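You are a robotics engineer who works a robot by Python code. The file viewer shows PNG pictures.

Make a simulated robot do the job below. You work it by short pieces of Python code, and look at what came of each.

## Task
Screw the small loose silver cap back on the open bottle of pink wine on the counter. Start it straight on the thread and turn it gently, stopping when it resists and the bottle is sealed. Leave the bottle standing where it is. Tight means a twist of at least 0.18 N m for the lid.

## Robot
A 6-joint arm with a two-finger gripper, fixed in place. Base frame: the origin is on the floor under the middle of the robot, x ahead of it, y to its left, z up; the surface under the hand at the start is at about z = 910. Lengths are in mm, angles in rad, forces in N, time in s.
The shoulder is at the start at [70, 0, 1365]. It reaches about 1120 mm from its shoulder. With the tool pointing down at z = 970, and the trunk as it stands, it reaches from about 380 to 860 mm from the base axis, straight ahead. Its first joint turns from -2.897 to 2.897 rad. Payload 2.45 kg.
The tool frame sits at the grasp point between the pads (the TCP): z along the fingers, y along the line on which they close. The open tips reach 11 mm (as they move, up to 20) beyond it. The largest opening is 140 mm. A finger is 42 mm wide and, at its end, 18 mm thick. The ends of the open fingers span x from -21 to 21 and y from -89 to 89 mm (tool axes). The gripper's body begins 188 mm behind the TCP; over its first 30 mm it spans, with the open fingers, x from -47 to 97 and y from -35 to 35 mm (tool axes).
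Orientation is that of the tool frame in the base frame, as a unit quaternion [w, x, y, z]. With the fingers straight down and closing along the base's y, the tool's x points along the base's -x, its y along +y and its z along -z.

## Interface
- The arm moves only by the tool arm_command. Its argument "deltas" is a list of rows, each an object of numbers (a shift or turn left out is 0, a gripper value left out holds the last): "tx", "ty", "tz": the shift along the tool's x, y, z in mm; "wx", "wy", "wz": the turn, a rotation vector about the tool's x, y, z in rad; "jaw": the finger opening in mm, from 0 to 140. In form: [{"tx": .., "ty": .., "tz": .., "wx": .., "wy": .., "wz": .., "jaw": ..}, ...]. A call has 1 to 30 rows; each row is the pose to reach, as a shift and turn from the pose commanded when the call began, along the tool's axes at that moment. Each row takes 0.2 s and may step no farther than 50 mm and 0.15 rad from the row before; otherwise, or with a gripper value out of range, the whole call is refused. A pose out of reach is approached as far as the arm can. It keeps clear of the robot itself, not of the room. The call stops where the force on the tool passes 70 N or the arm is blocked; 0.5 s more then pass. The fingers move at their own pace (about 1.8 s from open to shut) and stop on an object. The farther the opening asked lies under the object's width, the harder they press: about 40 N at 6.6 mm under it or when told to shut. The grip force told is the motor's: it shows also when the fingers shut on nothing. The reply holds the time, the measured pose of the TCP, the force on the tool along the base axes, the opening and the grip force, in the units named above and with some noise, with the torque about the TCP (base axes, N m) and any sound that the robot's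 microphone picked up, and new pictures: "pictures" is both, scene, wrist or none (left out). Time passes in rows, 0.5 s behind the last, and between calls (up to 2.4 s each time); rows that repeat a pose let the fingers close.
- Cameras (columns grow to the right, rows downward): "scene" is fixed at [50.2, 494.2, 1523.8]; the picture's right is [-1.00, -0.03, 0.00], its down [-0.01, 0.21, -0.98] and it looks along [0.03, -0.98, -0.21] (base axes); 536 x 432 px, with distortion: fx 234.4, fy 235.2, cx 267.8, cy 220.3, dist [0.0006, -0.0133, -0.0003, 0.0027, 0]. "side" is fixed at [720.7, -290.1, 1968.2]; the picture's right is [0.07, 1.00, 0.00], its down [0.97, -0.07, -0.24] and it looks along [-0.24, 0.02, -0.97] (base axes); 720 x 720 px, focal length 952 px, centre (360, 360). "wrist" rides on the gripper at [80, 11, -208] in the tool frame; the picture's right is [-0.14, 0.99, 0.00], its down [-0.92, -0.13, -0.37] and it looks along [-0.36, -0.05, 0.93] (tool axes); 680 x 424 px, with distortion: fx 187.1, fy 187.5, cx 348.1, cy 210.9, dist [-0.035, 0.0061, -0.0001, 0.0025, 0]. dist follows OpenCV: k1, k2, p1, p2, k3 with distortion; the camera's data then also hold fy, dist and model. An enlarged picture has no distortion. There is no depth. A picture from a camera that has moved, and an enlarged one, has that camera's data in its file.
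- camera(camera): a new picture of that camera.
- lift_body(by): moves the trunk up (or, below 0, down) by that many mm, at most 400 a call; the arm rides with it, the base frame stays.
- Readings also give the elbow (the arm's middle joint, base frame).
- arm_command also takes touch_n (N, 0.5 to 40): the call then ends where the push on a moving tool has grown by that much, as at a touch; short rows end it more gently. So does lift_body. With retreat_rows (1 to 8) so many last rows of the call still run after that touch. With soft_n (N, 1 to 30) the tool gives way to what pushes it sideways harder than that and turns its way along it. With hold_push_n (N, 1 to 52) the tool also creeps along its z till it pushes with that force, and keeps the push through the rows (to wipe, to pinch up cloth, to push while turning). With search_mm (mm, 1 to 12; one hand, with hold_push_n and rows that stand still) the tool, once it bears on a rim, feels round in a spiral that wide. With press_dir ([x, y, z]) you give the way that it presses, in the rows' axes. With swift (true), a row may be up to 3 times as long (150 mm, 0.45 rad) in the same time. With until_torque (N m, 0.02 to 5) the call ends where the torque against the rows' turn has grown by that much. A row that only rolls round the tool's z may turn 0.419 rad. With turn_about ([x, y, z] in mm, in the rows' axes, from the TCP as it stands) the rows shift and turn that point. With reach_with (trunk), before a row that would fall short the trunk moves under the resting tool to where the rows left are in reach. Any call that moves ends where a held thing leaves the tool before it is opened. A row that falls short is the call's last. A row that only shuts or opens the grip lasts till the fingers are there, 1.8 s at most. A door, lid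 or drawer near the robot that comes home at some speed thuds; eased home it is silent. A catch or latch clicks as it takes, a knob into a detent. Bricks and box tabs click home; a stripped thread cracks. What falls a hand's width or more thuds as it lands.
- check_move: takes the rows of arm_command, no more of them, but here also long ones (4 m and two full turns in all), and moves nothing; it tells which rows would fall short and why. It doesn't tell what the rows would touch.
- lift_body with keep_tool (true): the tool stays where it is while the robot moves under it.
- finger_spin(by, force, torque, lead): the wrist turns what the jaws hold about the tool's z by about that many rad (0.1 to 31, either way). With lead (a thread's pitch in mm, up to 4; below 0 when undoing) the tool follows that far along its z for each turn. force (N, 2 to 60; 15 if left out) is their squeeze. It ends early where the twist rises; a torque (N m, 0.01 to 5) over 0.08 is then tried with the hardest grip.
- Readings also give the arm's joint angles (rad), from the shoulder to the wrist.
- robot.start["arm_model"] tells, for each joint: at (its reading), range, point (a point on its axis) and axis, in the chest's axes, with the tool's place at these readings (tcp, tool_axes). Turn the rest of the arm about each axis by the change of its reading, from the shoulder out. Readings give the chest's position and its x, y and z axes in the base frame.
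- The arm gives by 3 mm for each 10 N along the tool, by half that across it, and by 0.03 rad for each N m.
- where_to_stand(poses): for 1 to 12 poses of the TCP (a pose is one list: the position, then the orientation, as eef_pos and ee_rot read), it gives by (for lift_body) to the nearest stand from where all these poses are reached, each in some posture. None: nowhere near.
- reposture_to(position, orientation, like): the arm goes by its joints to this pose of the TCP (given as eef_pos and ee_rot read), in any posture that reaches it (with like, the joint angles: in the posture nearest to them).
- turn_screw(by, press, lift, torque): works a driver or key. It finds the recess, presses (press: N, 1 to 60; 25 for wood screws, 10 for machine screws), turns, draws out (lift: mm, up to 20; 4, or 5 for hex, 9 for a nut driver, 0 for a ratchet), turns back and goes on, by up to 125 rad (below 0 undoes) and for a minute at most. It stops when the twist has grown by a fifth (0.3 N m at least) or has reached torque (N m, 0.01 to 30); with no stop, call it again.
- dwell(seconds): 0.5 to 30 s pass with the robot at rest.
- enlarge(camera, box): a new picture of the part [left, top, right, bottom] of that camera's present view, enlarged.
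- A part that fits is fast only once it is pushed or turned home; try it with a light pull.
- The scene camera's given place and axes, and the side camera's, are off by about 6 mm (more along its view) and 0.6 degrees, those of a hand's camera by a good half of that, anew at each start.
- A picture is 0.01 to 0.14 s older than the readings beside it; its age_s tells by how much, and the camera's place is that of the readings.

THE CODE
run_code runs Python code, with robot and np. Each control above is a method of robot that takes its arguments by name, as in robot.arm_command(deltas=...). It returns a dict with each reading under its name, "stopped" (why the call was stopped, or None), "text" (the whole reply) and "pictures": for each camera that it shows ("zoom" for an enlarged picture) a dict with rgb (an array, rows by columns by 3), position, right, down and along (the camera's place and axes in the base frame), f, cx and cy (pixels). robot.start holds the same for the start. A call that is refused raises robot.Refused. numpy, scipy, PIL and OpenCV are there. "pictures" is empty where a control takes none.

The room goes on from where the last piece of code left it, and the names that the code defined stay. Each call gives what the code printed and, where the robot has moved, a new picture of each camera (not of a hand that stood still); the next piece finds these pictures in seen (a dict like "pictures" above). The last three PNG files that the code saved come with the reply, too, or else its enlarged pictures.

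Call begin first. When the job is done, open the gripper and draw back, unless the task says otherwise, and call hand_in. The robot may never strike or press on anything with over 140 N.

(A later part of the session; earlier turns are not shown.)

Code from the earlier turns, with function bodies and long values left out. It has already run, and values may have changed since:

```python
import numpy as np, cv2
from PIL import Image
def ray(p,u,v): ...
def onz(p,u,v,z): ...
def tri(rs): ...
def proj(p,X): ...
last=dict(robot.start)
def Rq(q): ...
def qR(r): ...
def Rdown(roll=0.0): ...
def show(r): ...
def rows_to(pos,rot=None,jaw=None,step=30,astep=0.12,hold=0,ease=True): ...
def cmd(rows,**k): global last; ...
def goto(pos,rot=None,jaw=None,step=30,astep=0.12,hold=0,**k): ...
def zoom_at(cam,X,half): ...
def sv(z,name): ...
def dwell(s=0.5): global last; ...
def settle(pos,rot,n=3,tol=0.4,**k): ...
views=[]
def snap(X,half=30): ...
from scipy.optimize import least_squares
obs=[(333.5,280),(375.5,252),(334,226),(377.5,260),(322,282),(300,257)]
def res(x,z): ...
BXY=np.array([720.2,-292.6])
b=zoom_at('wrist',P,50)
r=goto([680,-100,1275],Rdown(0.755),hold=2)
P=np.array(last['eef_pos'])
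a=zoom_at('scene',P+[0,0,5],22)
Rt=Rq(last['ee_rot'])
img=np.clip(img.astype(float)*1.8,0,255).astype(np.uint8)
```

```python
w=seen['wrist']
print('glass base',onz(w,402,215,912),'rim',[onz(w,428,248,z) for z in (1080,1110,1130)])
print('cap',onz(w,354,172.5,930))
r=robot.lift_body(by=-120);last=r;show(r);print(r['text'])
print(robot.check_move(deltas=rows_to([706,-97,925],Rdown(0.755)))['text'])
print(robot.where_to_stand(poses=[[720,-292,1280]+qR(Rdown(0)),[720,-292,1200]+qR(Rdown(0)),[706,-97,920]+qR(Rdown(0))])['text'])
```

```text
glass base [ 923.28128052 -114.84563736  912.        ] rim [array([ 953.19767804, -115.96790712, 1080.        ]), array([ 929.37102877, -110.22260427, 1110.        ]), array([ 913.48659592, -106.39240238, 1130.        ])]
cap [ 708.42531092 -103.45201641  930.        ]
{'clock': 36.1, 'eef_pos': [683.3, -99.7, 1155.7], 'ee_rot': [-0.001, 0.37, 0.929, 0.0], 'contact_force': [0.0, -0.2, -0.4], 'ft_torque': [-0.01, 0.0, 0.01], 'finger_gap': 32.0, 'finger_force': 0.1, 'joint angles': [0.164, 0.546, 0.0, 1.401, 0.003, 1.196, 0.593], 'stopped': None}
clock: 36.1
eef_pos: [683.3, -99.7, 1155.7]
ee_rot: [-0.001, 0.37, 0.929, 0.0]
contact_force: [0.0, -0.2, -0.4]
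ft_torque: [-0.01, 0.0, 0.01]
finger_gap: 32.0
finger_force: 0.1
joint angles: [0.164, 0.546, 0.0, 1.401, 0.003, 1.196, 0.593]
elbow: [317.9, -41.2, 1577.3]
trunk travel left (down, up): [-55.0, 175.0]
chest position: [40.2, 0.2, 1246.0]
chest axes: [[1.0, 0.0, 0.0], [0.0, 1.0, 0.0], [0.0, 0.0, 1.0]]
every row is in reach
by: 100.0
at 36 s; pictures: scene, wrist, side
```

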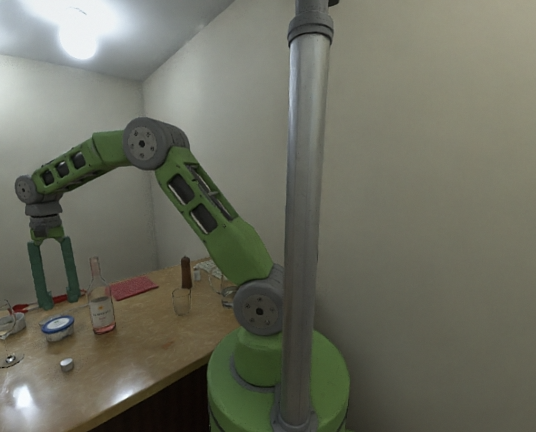

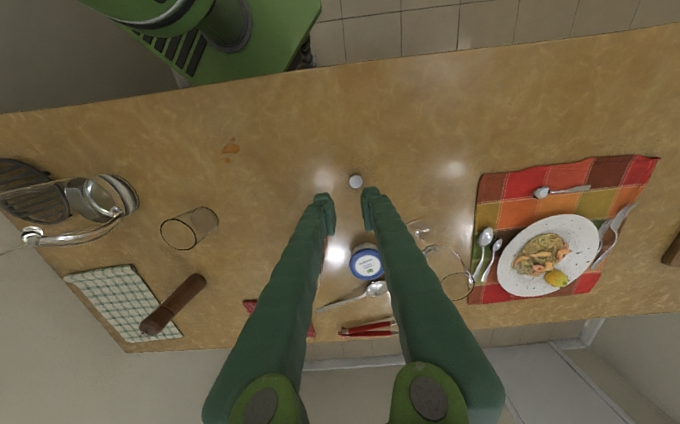

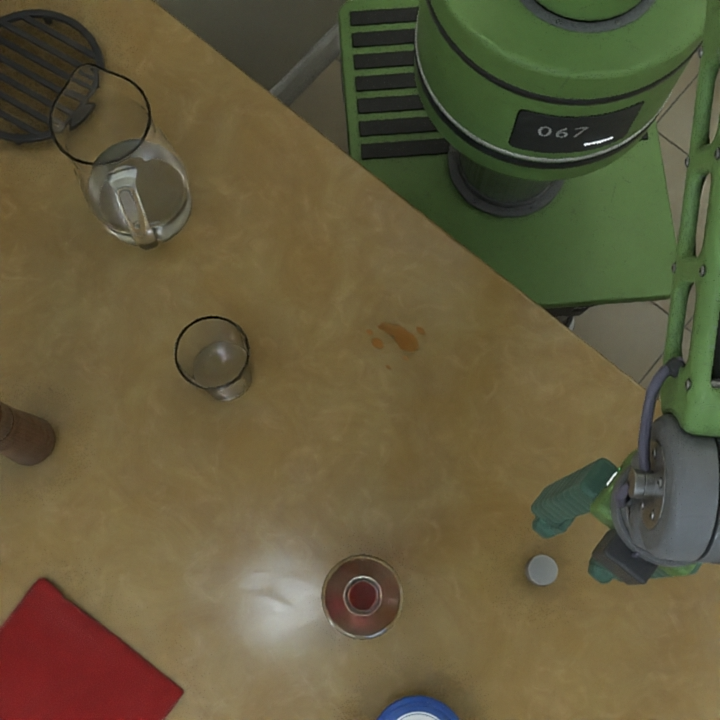

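```python
C=np.array([707,-99,930.])
r=goto([707,-99,1100],Rdown(0.755),jaw=60,step=25)
r=goto([707,-99,975],Rdown(0.755),step=20,hold=2,touch_n=10);show(r)
cv=[]
for roll in (0.755,2.3,0.755,-0.4):
    r=goto([707,-99,975],Rdown(roll),astep=0.14,hold=2)
    z=snap(C,30);z['roll']=roll;cv.append(z)
    print(roll,z['pose'],last['joint angles'])
ims=[cv2.resize(v['rgb'],(680,424)) for v in cv]
Image.fromarray(np.vstack([np.hstack(ims[0:2]),np.hstack(ims[2:4])])).save('m.png')
```

```text
{'clock': 42.8, 'eef_pos': [709.2, -98.9, 970.7], 'ee_rot': [-0.001, 0.367, 0.93, 0.001], 'contact_force': [0.4, -0.3, 0.0], 'ft_torque': [-0.04, 0.02, 0.03], 'finger_gap': 59.9, 'finger_force': 0.0, 'joint angles': [0.154, 0.799, 0.0, 1.466, 0.003, 0.88, 0.595], 'stopped': None}
0.755 (array([705.6, -99.5, 977.4]), [0.004, 0.366, 0.931, -0.002]) [0.152, 0.78, 0.0, 1.487, -0.005, 0.867, 0.602]
2.3 (array([ 707.9, -100.8,  975.6]), [-0.002, 0.914, 0.406, 0.001]) [0.159, 0.792, 0.0, 1.47, 0.009, 0.88, 2.142]
0.755 (array([706.5, -98.8, 973.9]), [-0.001, 0.368, 0.93, 0.001]) [0.154, 0.792, 0.0, 1.471, 0.002, 0.88, 0.6]
-0.4 (array([707.3, -97.6, 975.1]), [0.001, -0.196, 0.981, -0.002]) [0.152, 0.785, 0.0, 1.478, -0.005, 0.874, -0.543]
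at 54 s; pictures: scene, wrist, side, m.png
```

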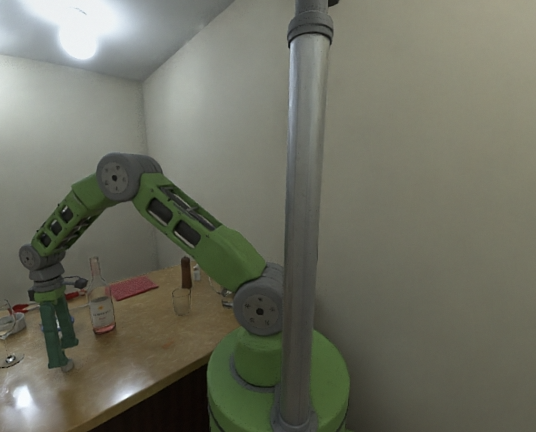

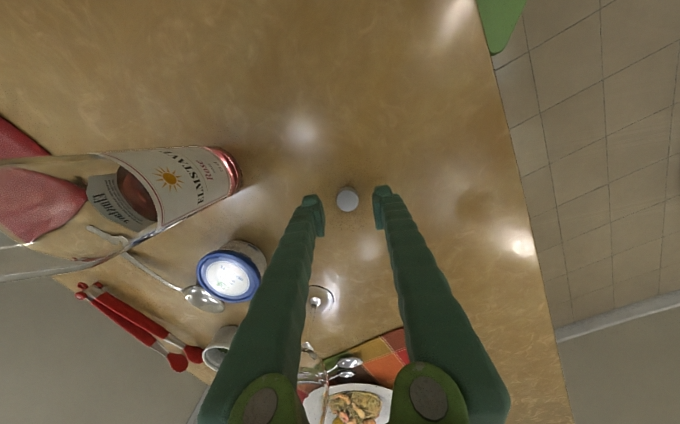

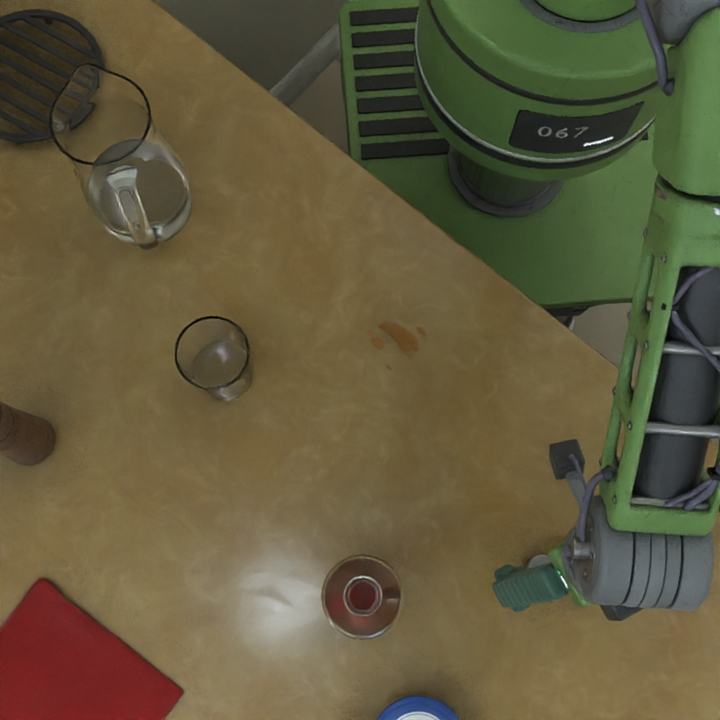

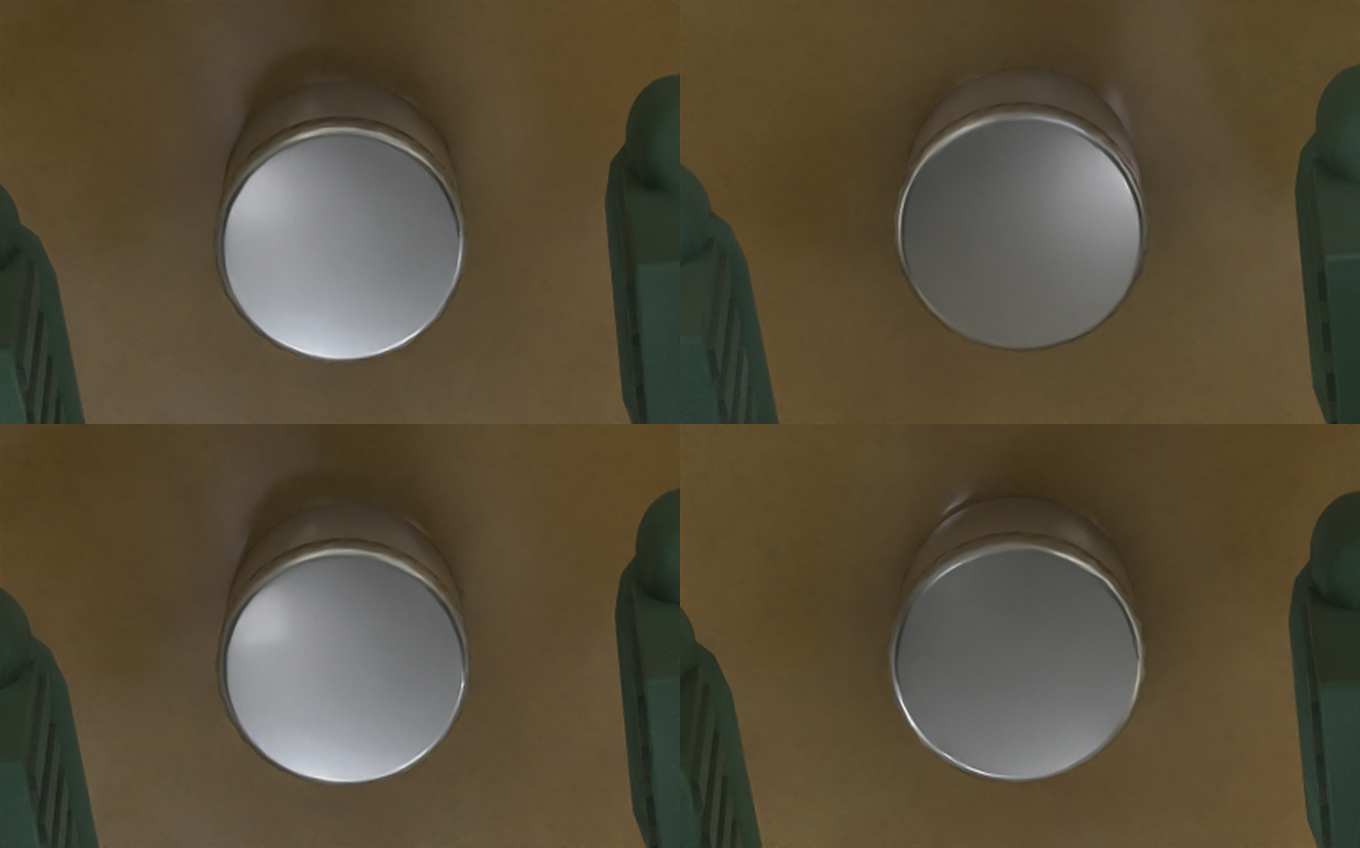

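```python
cobs=[(341.5,245.5),(341.5,233),(345.5,244),(337.5,239.5)]
print(tri([ray(v,*o) for v,o in zip(cv,cobs)]))
def res2(x,z):
    out=[]
    for v,o in zip(cv,cobs):
        P=onz(v,*o,z)
        Rt=Rq(v['pose'][1])
        out+=list((P+Rt.apply([x[2],x[3],0]))[:2]-x[:2])
    return out
for zz in (925,930,935):
    s=least_squares(res2,[707,-99,0,0],args=(zz,));print(zz,s.x.round(2),np.round(s.fun,1))
    print(' dia',np.linalg.norm(onz(cv[0],216,243,zz)-onz(cv[0],466,243,zz)))
for zz in (1200,1205,1210):
    print('neck dia',np.linalg.norm(onz(views[0],220,272,zz)-onz(views[0],447,272,zz)))
```

```text
(array([707.62725639, -99.60445161, 939.7537971 ]), [np.float64(0.3690464973500335), np.float64(0.21346190769986081), np.float64(0.11821708614408133), np.float64(0.40224130739716085)])
925 [707.68 -99.61   4.91   0.74] [ 0.3 -0.4  0.1  0.3 -0.  -0.1 -0.4  0.2]
 dia 32.70030450557549
930 [ 7.0766e+02 -9.9620e+01  3.2400e+00  4.7000e-01] [ 0.3 -0.4  0.1  0.3 -0.  -0.1 -0.4  0.2]
 dia 32.067803451309
935 [ 7.0763e+02 -9.9630e+01  1.5800e+00  2.0000e-01] [ 0.3 -0.3  0.1  0.3 -0.  -0.1 -0.3  0.2]
 dia 31.435302397042513
neck dia 28.759448754734013
neck dia 28.191304765110655
neck dia 27.623160775487314
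at 54 s; pictures: none, as the robot has not moved
```

```python
CXY=np.array([707.7,-99.6])
r=goto([*CXY,965],Rdown(0.755),jaw=46,astep=0.14,hold=2);show(r)
r=goto([*CXY,942],Rdown(0.755),step=5,hold=2,touch_n=4);show(r)
r=goto([*CXY,938],Rdown(0.755),step=2,hold=2,touch_n=4);show(r)
a=zoom_at('scene',[*CXY,925],22)
b=zoom_at('wrist',[*CXY,925],35)
```

```text
{'clock': 56.1, 'eef_pos': [706.0, -99.9, 965.3], 'ee_rot': [-0.005, 0.368, 0.93, 0.0], 'contact_force': [0.0, 1.2, -0.6], 'ft_torque': [0.02, -0.04, -0.03], 'finger_gap': 46.0, 'finger_force': 0.0, 'joint angles': [0.157, 0.808, 0.0, 1.464, 0.005, 0.876, 0.593], 'stopped': None}
{'clock': 57.7, 'eef_pos': [709.4, -99.6, 941.0], 'ee_rot': [0.0, 0.367, 0.93, -0.001], 'contact_force': [0.3, -1.1, -0.6], 'ft_torque': [-0.02, -0.01, -0.03], 'finger_gap': 46.0, 'finger_force': 0.0, 'joint angles': [0.152, 0.845, 0.0, 1.47, -0.005, 0.826, 0.602], 'stopped': None}
{'clock': 58.7, 'eef_pos': [708.0, -100.9, 938.2], 'ee_rot': [0.0, 0.367, 0.93, -0.001], 'contact_force': [0.0, -0.3, 0.0], 'ft_torque': [0.02, 0.02, 0.0], 'finger_gap': 46.0, 'finger_force': 0.1, 'joint angles': [0.155, 0.845, 0.0, 1.477, -0.003, 0.817, 0.6], 'stopped': None}
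at 59 s; pictures: scene, wrist, side, 098_zoom.png, 100_zoom.png
```

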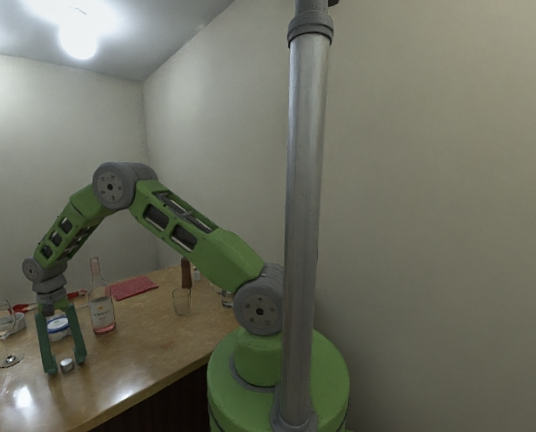

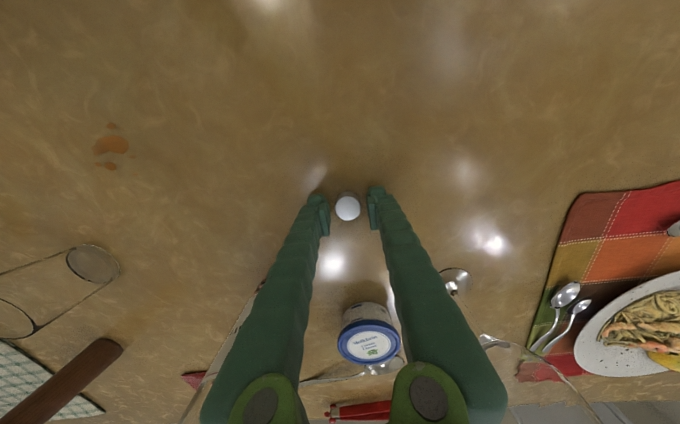

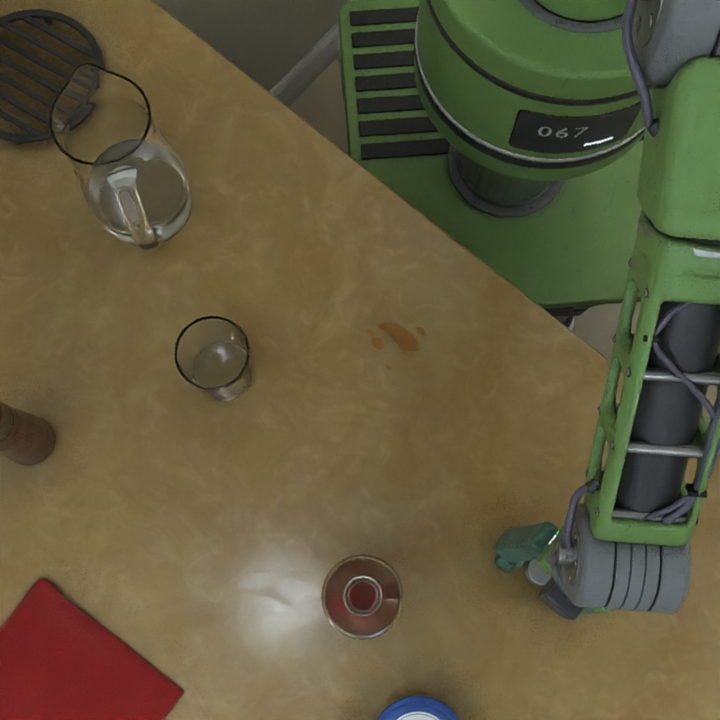

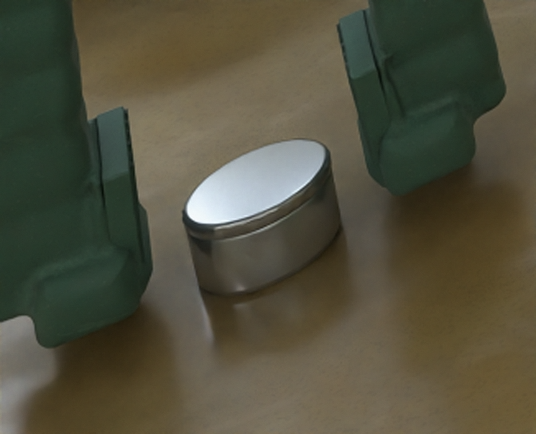

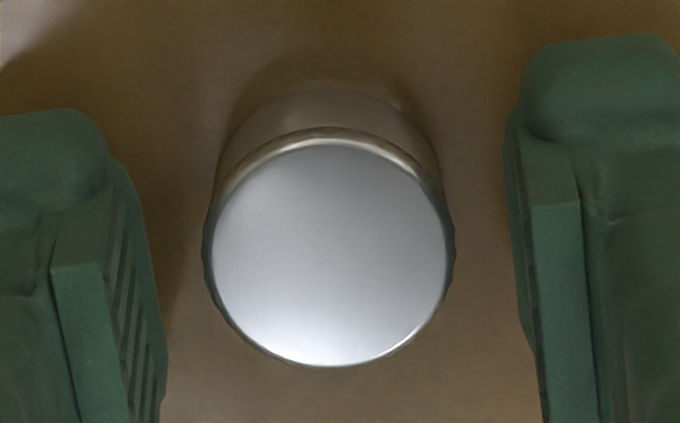

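```python
b938=b;p938=(np.array(last['eef_pos']),last['ee_rot'])
r=cmd([dict(tz=1.0*i) for i in range(1,15)],touch_n=3);show(r);print(r['text'])
r=dwell(1);show(r)
a=zoom_at('scene',[*CXY,925],22)
b=zoom_at('wrist',[*CXY,925],35)
```

```text
{'clock': 61.6, 'eef_pos': [706.0, -100.0, 928.8], 'ee_rot': [0.0, 0.367, 0.93, -0.001], 'contact_force': [0.2, -0.5, 0.4], 'ft_torque': [0.03, -0.01, 0.03], 'finger_gap': 46.0, 'finger_force': 0.1, 'joint angles': [0.155, 0.855, 0.0, 1.484, -0.003, 0.799, 0.6], 'stopped': "stopped in row 12: the force on the tool changed by as much as was asked; the commanded pose now lies on the row's line, as far along as the tool got"}
clock: 61.6
eef_pos: [706.0, -100.0, 928.8]
ee_rot: [0.0, 0.367, 0.93, -0.001]
contact_force: [0.2, -0.5, 0.4]
ft_torque: [0.03, -0.01, 0.03]
finger_gap: 46.0
finger_force: 0.1
joint angles: [0.155, 0.855, 0.0, 1.484, -0.003, 0.799, 0.6]
elbow: [403.6, -51.9, 1486.2]
joints allow a turn about the tool's z of: [2.269, -3.491]
trunk travel left (down, up): [-55.0, 175.0]
chest position: [40.2, 0.2, 1245.9]
chest axes: [[1.0, 0.0, 0.0], [0.0, 1.0, 0.0], [0.0, 0.0, 1.0]]
stopped in row 12: the force on the tool changed by as much as was asked; the commanded pose now lies on the row's line, as far along as the tool got
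{'clock': 62.6, 'eef_pos': [708.3, -100.4, 930.6], 'ee_rot': [0.0, 0.367, 0.93, -0.001], 'contact_force': [0.1, -0.3, -0.6], 'ft_torque': [0.01, 0.03, 0.01], 'finger_gap': 46.0, 'finger_force': 0.0, 'joint angles': [0.154, 0.857, 0.0, 1.48, -0.005, 0.803, 0.6], 'stopped': None}
at 63 s; pictures: scene, wrist, side, 105_zoom.png, 107_zoom.png
```

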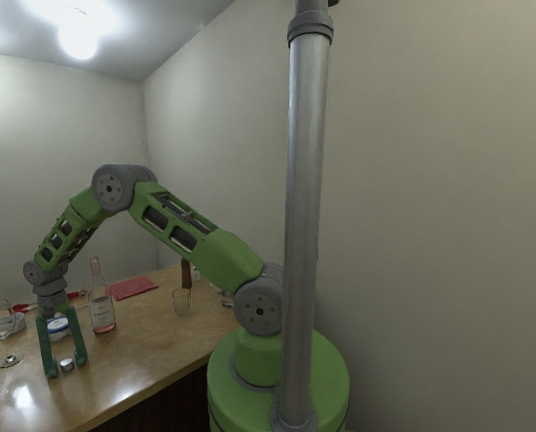

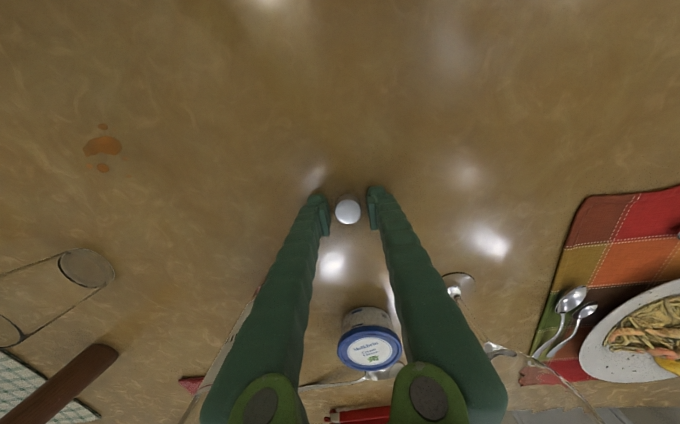

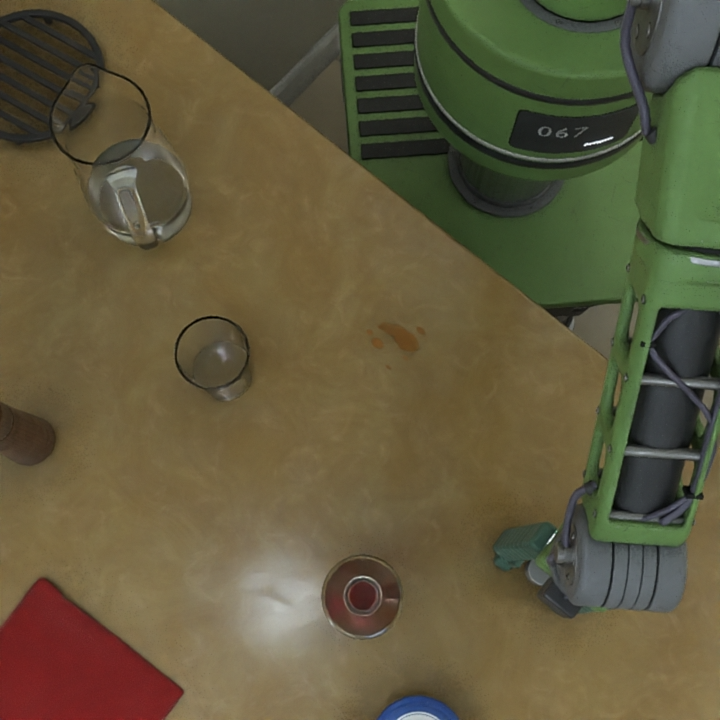

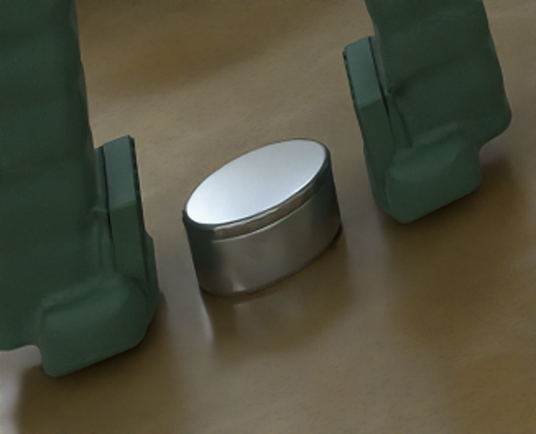

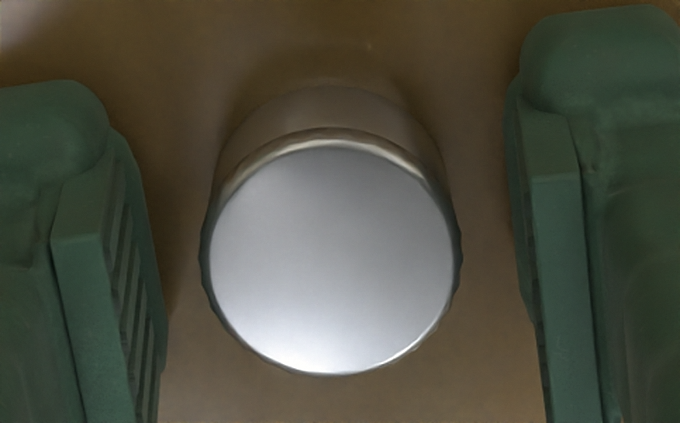

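```python
r=cmd([dict(tx=0.8,tz=-0.6)]*3);show(r)
r=dwell(1);show(r)
r=cmd([dict(jaw=36)]*3);show(r)
r=cmd([dict(jaw=25)]*5);show(r)
r=dwell(1);show(r)
pg=(np.array(last['eef_pos']),last['ee_rot'])
ag=zoom_at('scene',[*CXY,925],22)
bg=zoom_at('wrist',[*CXY,925],35)
```

```text
{'clock': 63.2, 'eef_pos': [707.2, -99.5, 931.1], 'ee_rot': [0.0, 0.367, 0.93, -0.001], 'contact_force': [-0.6, -0.6, 1.0], 'ft_torque': [-0.01, -0.01, 0.02], 'finger_gap': 46.0, 'finger_force': 0.1, 'joint angles': [0.154, 0.853, 0.0, 1.485, -0.005, 0.801, 0.6], 'stopped': None}
{'clock': 64.2, 'eef_pos': [707.2, -99.5, 931.2], 'ee_rot': [0.0, 0.367, 0.93, -0.001], 'contact_force': [-0.5, 1.0, 0.2], 'ft_torque': [-0.01, -0.01, -0.01], 'finger_gap': 46.0, 'finger_force': 0.2, 'joint angles': [0.154, 0.853, 0.0, 1.484, -0.005, 0.801, 0.6], 'stopped': None}
{'clock': 65.6, 'eef_pos': [707.2, -99.5, 931.2], 'ee_rot': [0.0, 0.367, 0.93, -0.001], 'contact_force': [0.1, -0.2, -0.5], 'ft_torque': [0.01, -0.04, 0.0], 'finger_gap': 36.2, 'finger_force': 0.1, 'joint angles': [0.154, 0.853, 0.0, 1.484, -0.005, 0.801, 0.6], 'stopped': None}
{'clock': 67.6, 'eef_pos': [707.2, -99.5, 931.2], 'ee_rot': [0.0, 0.367, 0.93, -0.001], 'contact_force': [-0.4, -0.7, 0.4], 'ft_torque': [-0.03, -0.02, 0.0], 'finger_gap': 33.5, 'finger_force': 38.3, 'joint angles': [0.154, 0.853, 0.0, 1.484, -0.005, 0.801, 0.6], 'stopped': None}
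{'clock': 68.6, 'eef_pos': [707.2, -99.5, 931.2], 'ee_rot': [0.0, 0.367, 0.93, -0.001], 'contact_force': [-0.9, 0.1, -0.3], 'ft_torque': [0.02, 0.02, 0.02], 'finger_gap': 33.5, 'finger_force': 37.7, 'joint angles': [0.154, 0.853, 0.0, 1.484, -0.005, 0.801, 0.6], 'stopped': None}
at 69 s; pictures: scene, wrist, side, 115_zoom.png, 117_zoom.png
```

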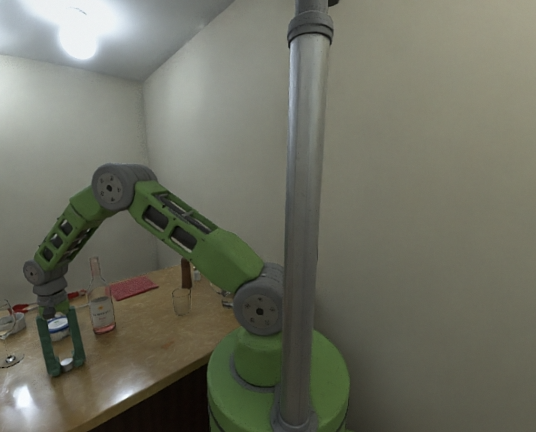

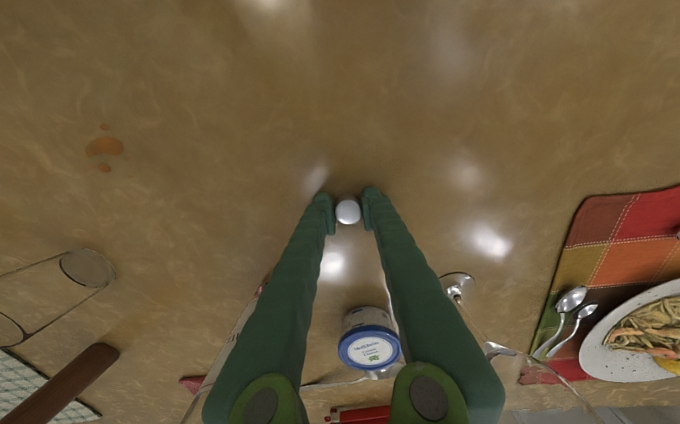

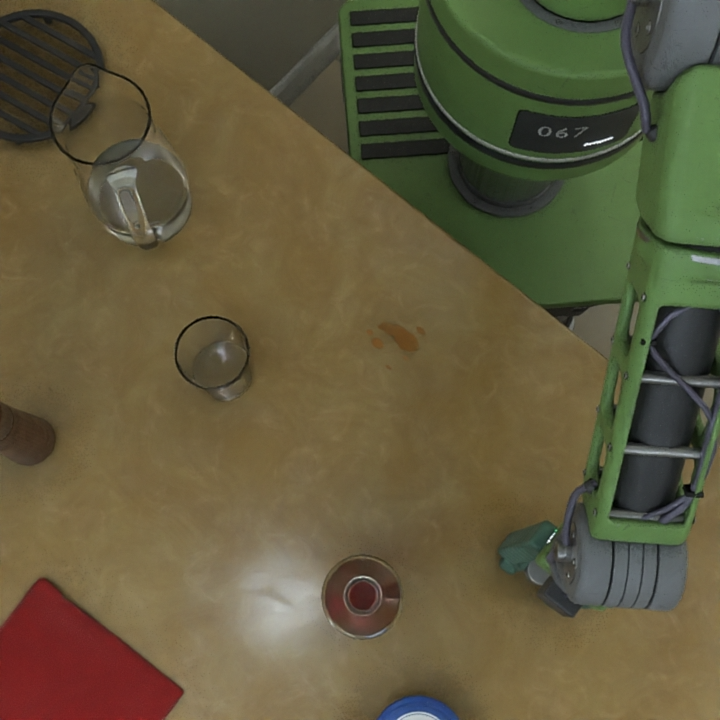

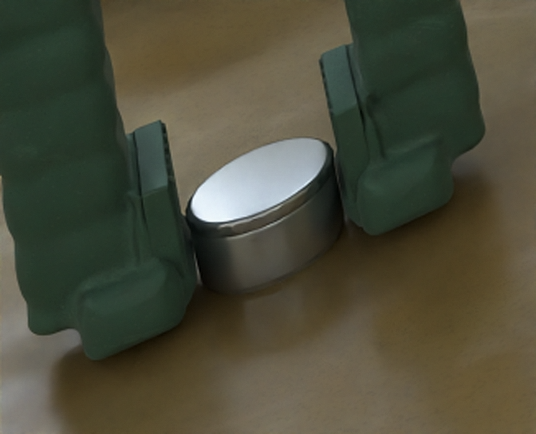

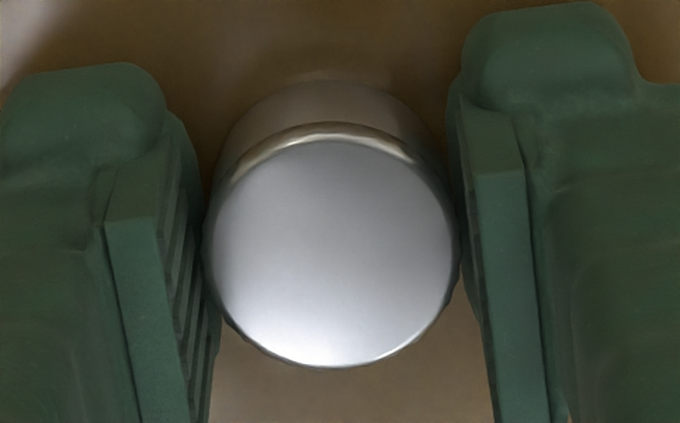

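```python
r=goto([707.2,-99.5,960],Rdown(0.755),step=6);show(r)
r=goto([700,-99.5,1150],Rdown(0.755),step=25);show(r)
r=robot.lift_body(by=120);last=r;show(r)
r=dwell(1);show(r)
P=np.array(last['eef_pos'])
a1=zoom_at('scene',P+[0,0,-8],18)
b1=robot.enlarge(camera='wrist',box=bg['box'])['pictures']['zoom']
```

```text
{'clock': 70.0, 'eef_pos': [706.9, -99.8, 960.2], 'ee_rot': [0.003, 0.372, 0.928, -0.002], 'contact_force': [-0.2, -0.1, 0.4], 'ft_torque': [0.01, 0.02, 0.0], 'finger_gap': 33.5, 'finger_force': 38.1, 'joint angles': [0.154, 0.808, 0.0, 1.484, -0.005, 0.843, 0.609], 'stopped': None}
{'clock': 72.0, 'eef_pos': [700.9, -102.2, 1150.6], 'ee_rot': [-0.001, 0.367, 0.93, 0.002], 'contact_force': [0.4, 0.2, -0.5], 'ft_torque': [-0.01, 0.01, 0.0], 'finger_gap': 33.5, 'finger_force': 38.0, 'joint angles': [0.164, 0.593, 0.0, 1.335, 0.005, 1.213, 0.588], 'stopped': None}
{'clock': 74.0, 'eef_pos': [700.0, -101.9, 1269.2], 'ee_rot': [-0.001, 0.367, 0.93, 0.002], 'contact_force': [-0.8, 0.1, -0.4], 'ft_torque': [0.02, -0.01, 0.01], 'finger_gap': 33.5, 'finger_force': 37.5, 'joint angles': [0.164, 0.593, 0.0, 1.339, 0.005, 1.21, 0.586], 'stopped': None}
{'clock': 75.0, 'eef_pos': [700.2, -102.0, 1269.7], 'ee_rot': [0.0, 0.367, 0.93, 0.002], 'contact_force': [-0.1, -0.2, 0.0], 'ft_torque': [0.05, 0.01, 0.03], 'finger_gap': 33.5, 'finger_force': 38.5, 'joint angles': [0.164, 0.593, 0.0, 1.339, 0.003, 1.21, 0.588], 'stopped': None}
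at 75 s; pictures: scene, wrist, side, 124_zoom.png, 125_zoom.png
```

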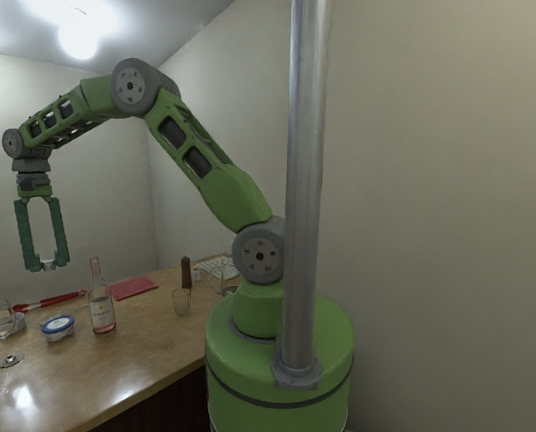

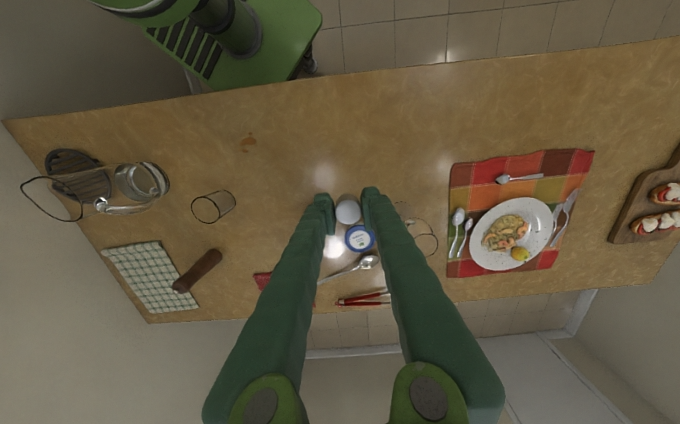

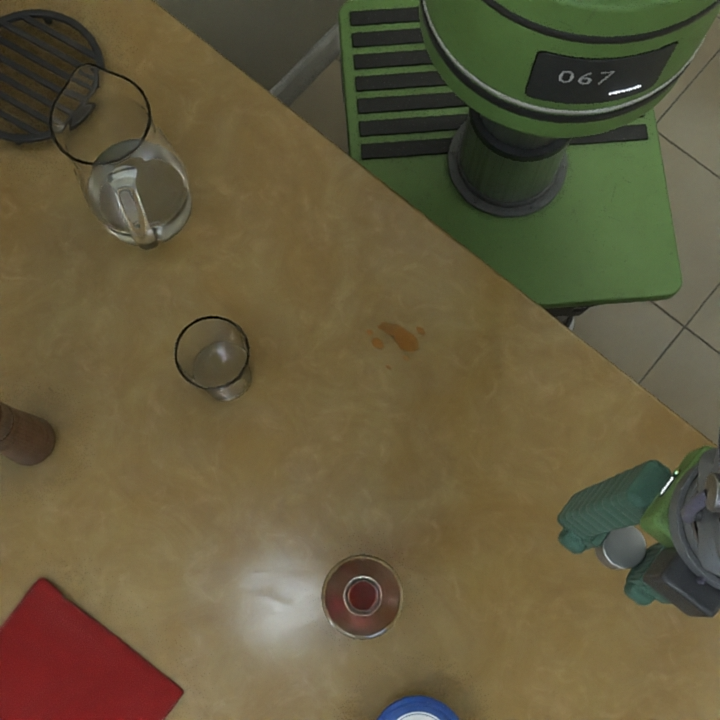

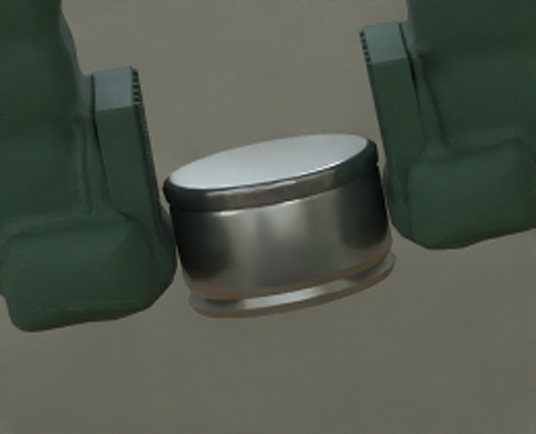

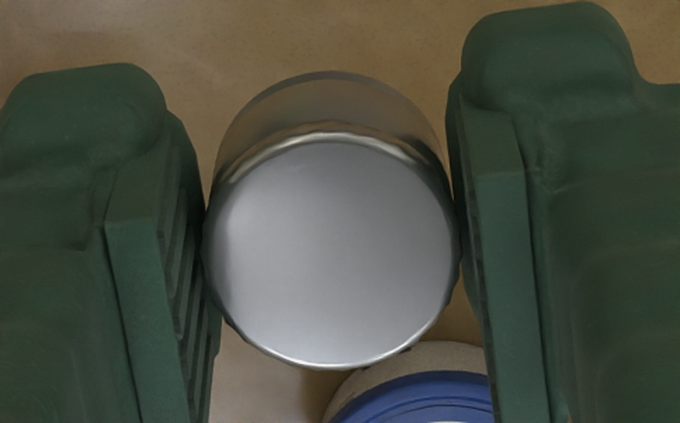

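```python
R0=-2.276
r=goto([700,-100,1275],Rdown(-0.6),astep=0.14)
r=goto([*BXY,1275],Rdown(R0),astep=0.12,step=20,hold=2);show(r)
r=goto([*BXY,1245],Rdown(R0),step=6,hold=2,touch_n=4);show(r)
r=dwell(1);show(r)
P=np.array(last['eef_pos'])
a2=zoom_at('scene',[*BXY,1215],20)
b2=zoom_at('wrist',[*BXY,1215],40)
```

```text
{'clock': 80.8, 'eef_pos': [720.0, -292.4, 1276.1], 'ee_rot': [0.002, 0.907, -0.421, 0.004], 'contact_force': [-0.4, 0.1, 0.4], 'ft_torque': [0.0, 0.01, -0.02], 'finger_gap': 33.5, 'finger_force': 37.9, 'joint angles': [0.421, 0.792, 0.0, 0.967, -0.005, 1.374, -2.693], 'stopped': None}
{'clock': 82.9, 'eef_pos': [720.8, -293.9, 1244.2], 'ee_rot': [0.001, 0.909, -0.417, -0.002], 'contact_force': [0.4, 0.4, -0.8], 'ft_torque': [-0.02, 0.07, -0.01], 'finger_gap': 33.5, 'finger_force': 38.7, 'joint angles': [0.422, 0.824, 0.0, 0.991, 0.0, 1.332, -2.704], 'stopped': None}
{'clock': 83.9, 'eef_pos': [720.6, -293.7, 1244.6], 'ee_rot': [0.0, 0.909, -0.418, -0.001], 'contact_force': [0.5, -0.5, -1.1], 'ft_torque': [-0.04, -0.01, -0.01], 'finger_gap': 33.5, 'finger_force': 38.5, 'joint angles': [0.422, 0.822, 0.0, 0.995, 0.002, 1.328, -2.704], 'stopped': None}
at 84 s; pictures: scene, wrist, side, 132_zoom.png, 134_zoom.png
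```

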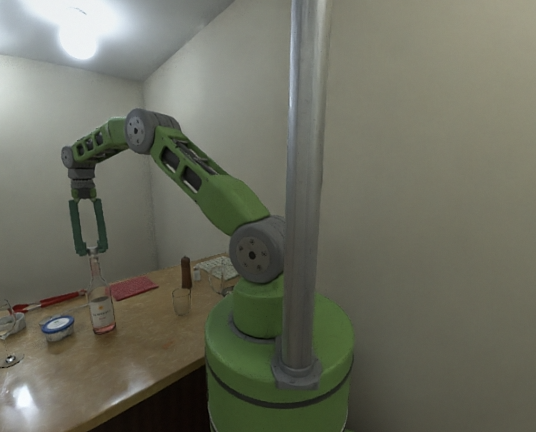

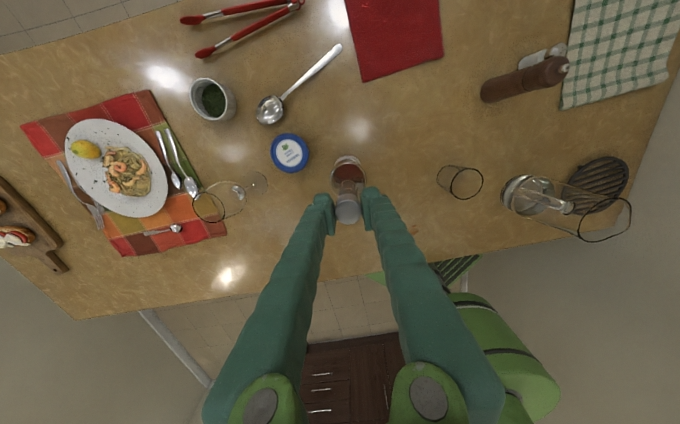

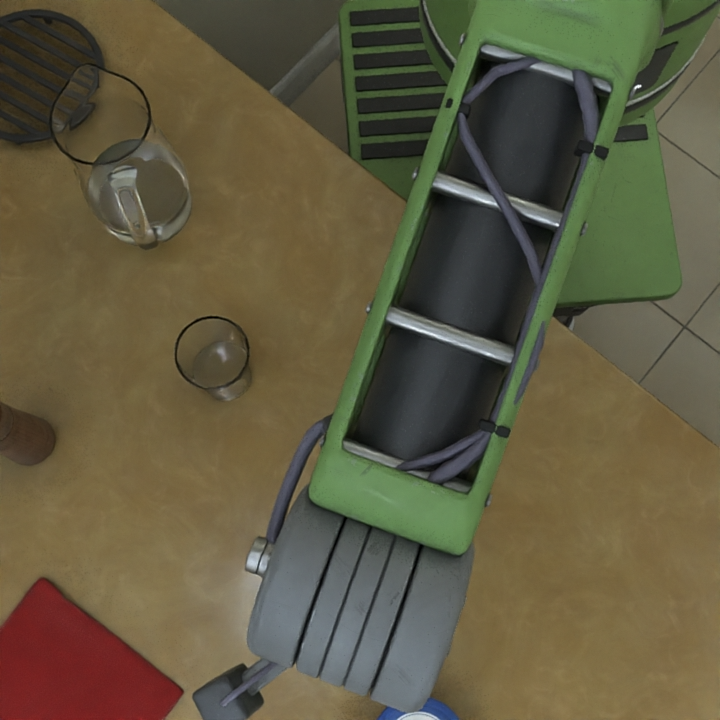

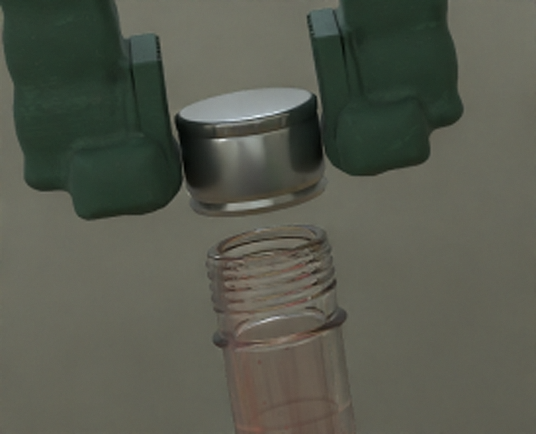

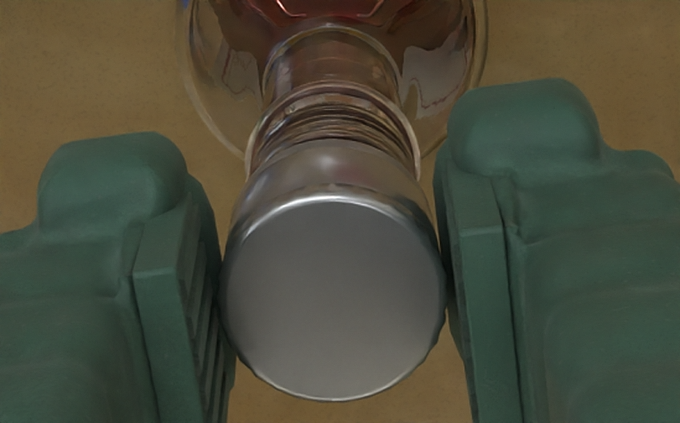

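```python
def circ(img,p,c,rad,col,s=2,Rt=None,n=48):
    t=np.linspace(0,2*np.pi,n,endpoint=False)
    pts=np.stack([rad*np.cos(t),rad*np.sin(t),0*t],1)
    if Rt is not None: pts=Rt.apply(pts)
    for u,v in (proj(p,pts+np.array(c))+0.5)*s-0.5:
        cv2.circle(img,(int(round(u)),int(round(v))),1,col,-1)
def up(z,s=2,g=1.6):
    img=cv2.resize(z['rgb'],None,fx=s,fy=s,interpolation=cv2.INTER_CUBIC)
    return np.clip(img.astype(float)*g,0,255).astype(np.uint8)
a3=zoom_at('scene',[*BXY,1215],13)
b3=zoom_at('wrist',[*BXY,1218],30)
Image.fromarray(up(a3)).save('a.png');Image.fromarray(up(b3)).save('b.png')
P=np.array(last['eef_pos'])
for z in (1244,1224,1210,1190): print(z,(proj(a3,[P[0],P[1],z])[0]*2).round(1),(proj(b3,[P[0],P[1],z])[0]*2).round(1))
```

```text
1244 [495.2 213.8] [684.4 567.9]
1224 [519.6 360.3] [682.7 441.8]
1210 [536.5 462. ] [681.6 364.4]
1190 [560.4 606.2] [680.3 266.7]
at 84 s; pictures: a.png, b.png
```

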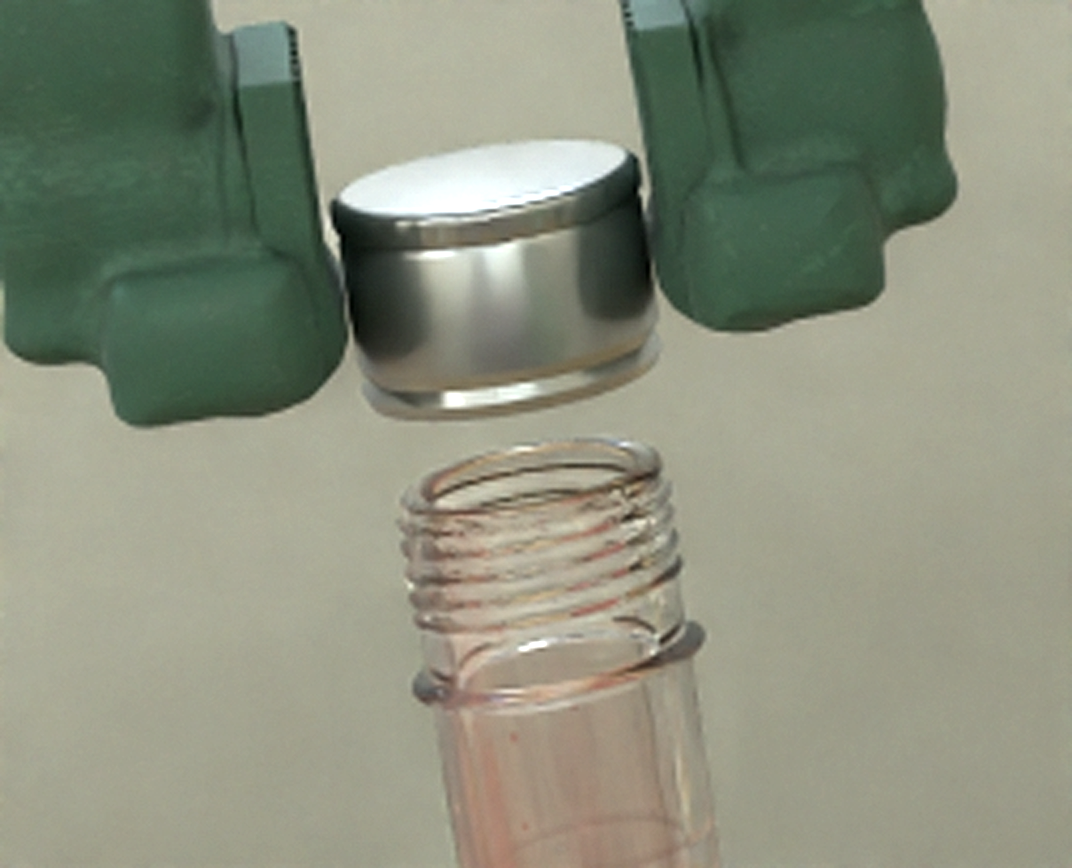

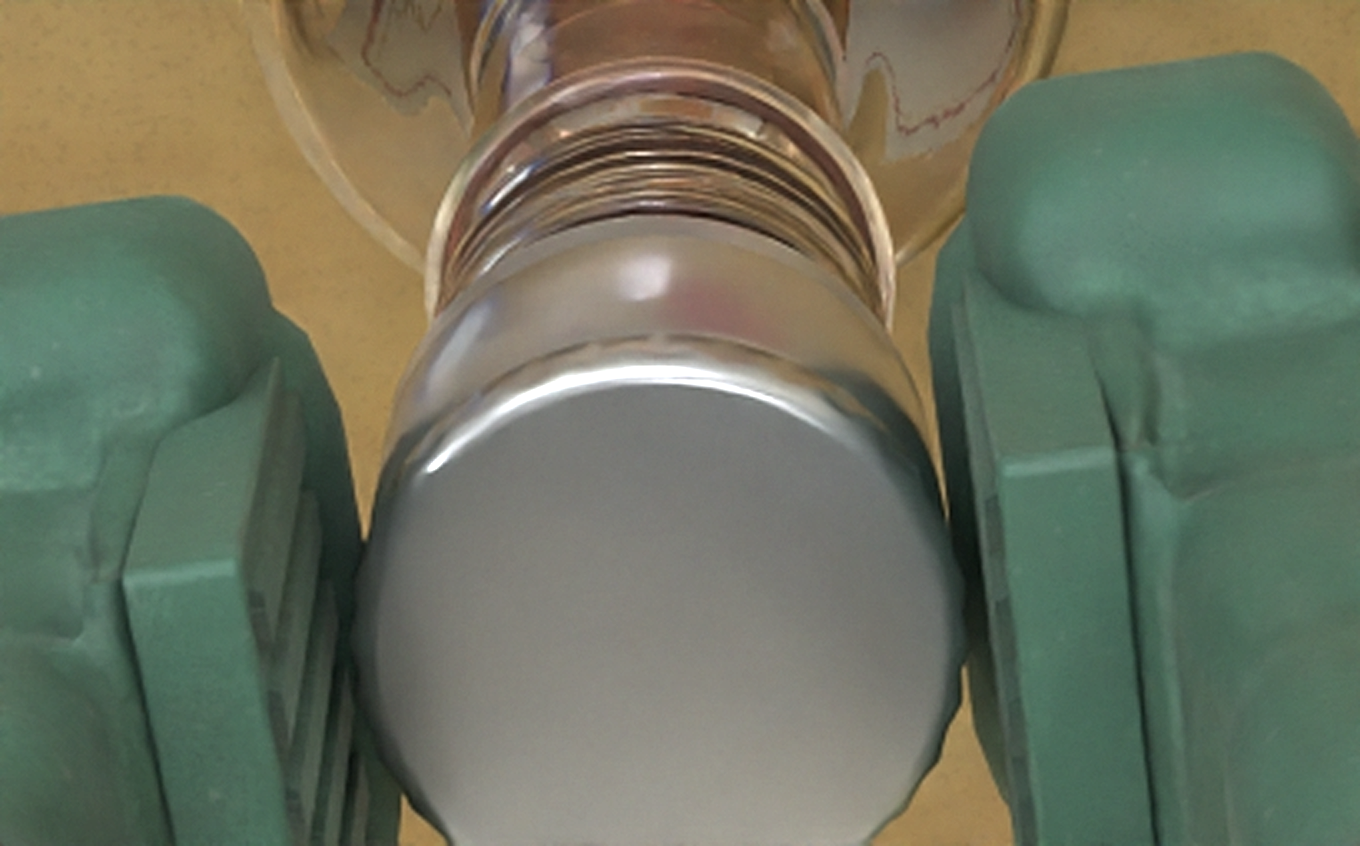

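```python
pA=(np.array(last['eef_pos']),last['ee_rot'])
r=cmd([dict(wz=np.pi/2*i/12) for i in range(1,13)]+[dict(wz=np.pi/2)]*2);r=dwell(1);show(r)
a4=zoom_at('scene',[*BXY,1215],13)
b4=zoom_at('wrist',[*BXY,1218],30)
Image.fromarray(up(a4)).save('a.png');Image.fromarray(up(b4)).save('b.png')
P=np.array(last['eef_pos'])
for z in (1244,1224,1210,1180): print(z,(proj(a4,[P[0],P[1],z])[0]*2).round(1),(proj(b4,[P[0],P[1],z])[0]*2).round(1))
```

```text
{'clock': 88.1, 'eef_pos': [719.0, -292.8, 1245.3], 'ee_rot': [0.0, -0.348, 0.937, 0.002], 'contact_force': [0.1, -1.2, -0.4], 'ft_torque': [-0.02, -0.02, 0.0], 'finger_gap': 33.5, 'finger_force': 38.8, 'joint angles': [0.426, 0.817, 0.0, 1.004, 0.003, 1.323, -1.138], 'stopped': None}
1244 [501.9 216.2] [682.4 561.1]
1224 [526.2 362.9] [680.8 434.8]
1210 [543.1 464.7] [679.8 357.4]
1180 [579.  680.6] [678.1 215.5]
at 88 s; pictures: scene, wrist, side, a.png, b.png
```

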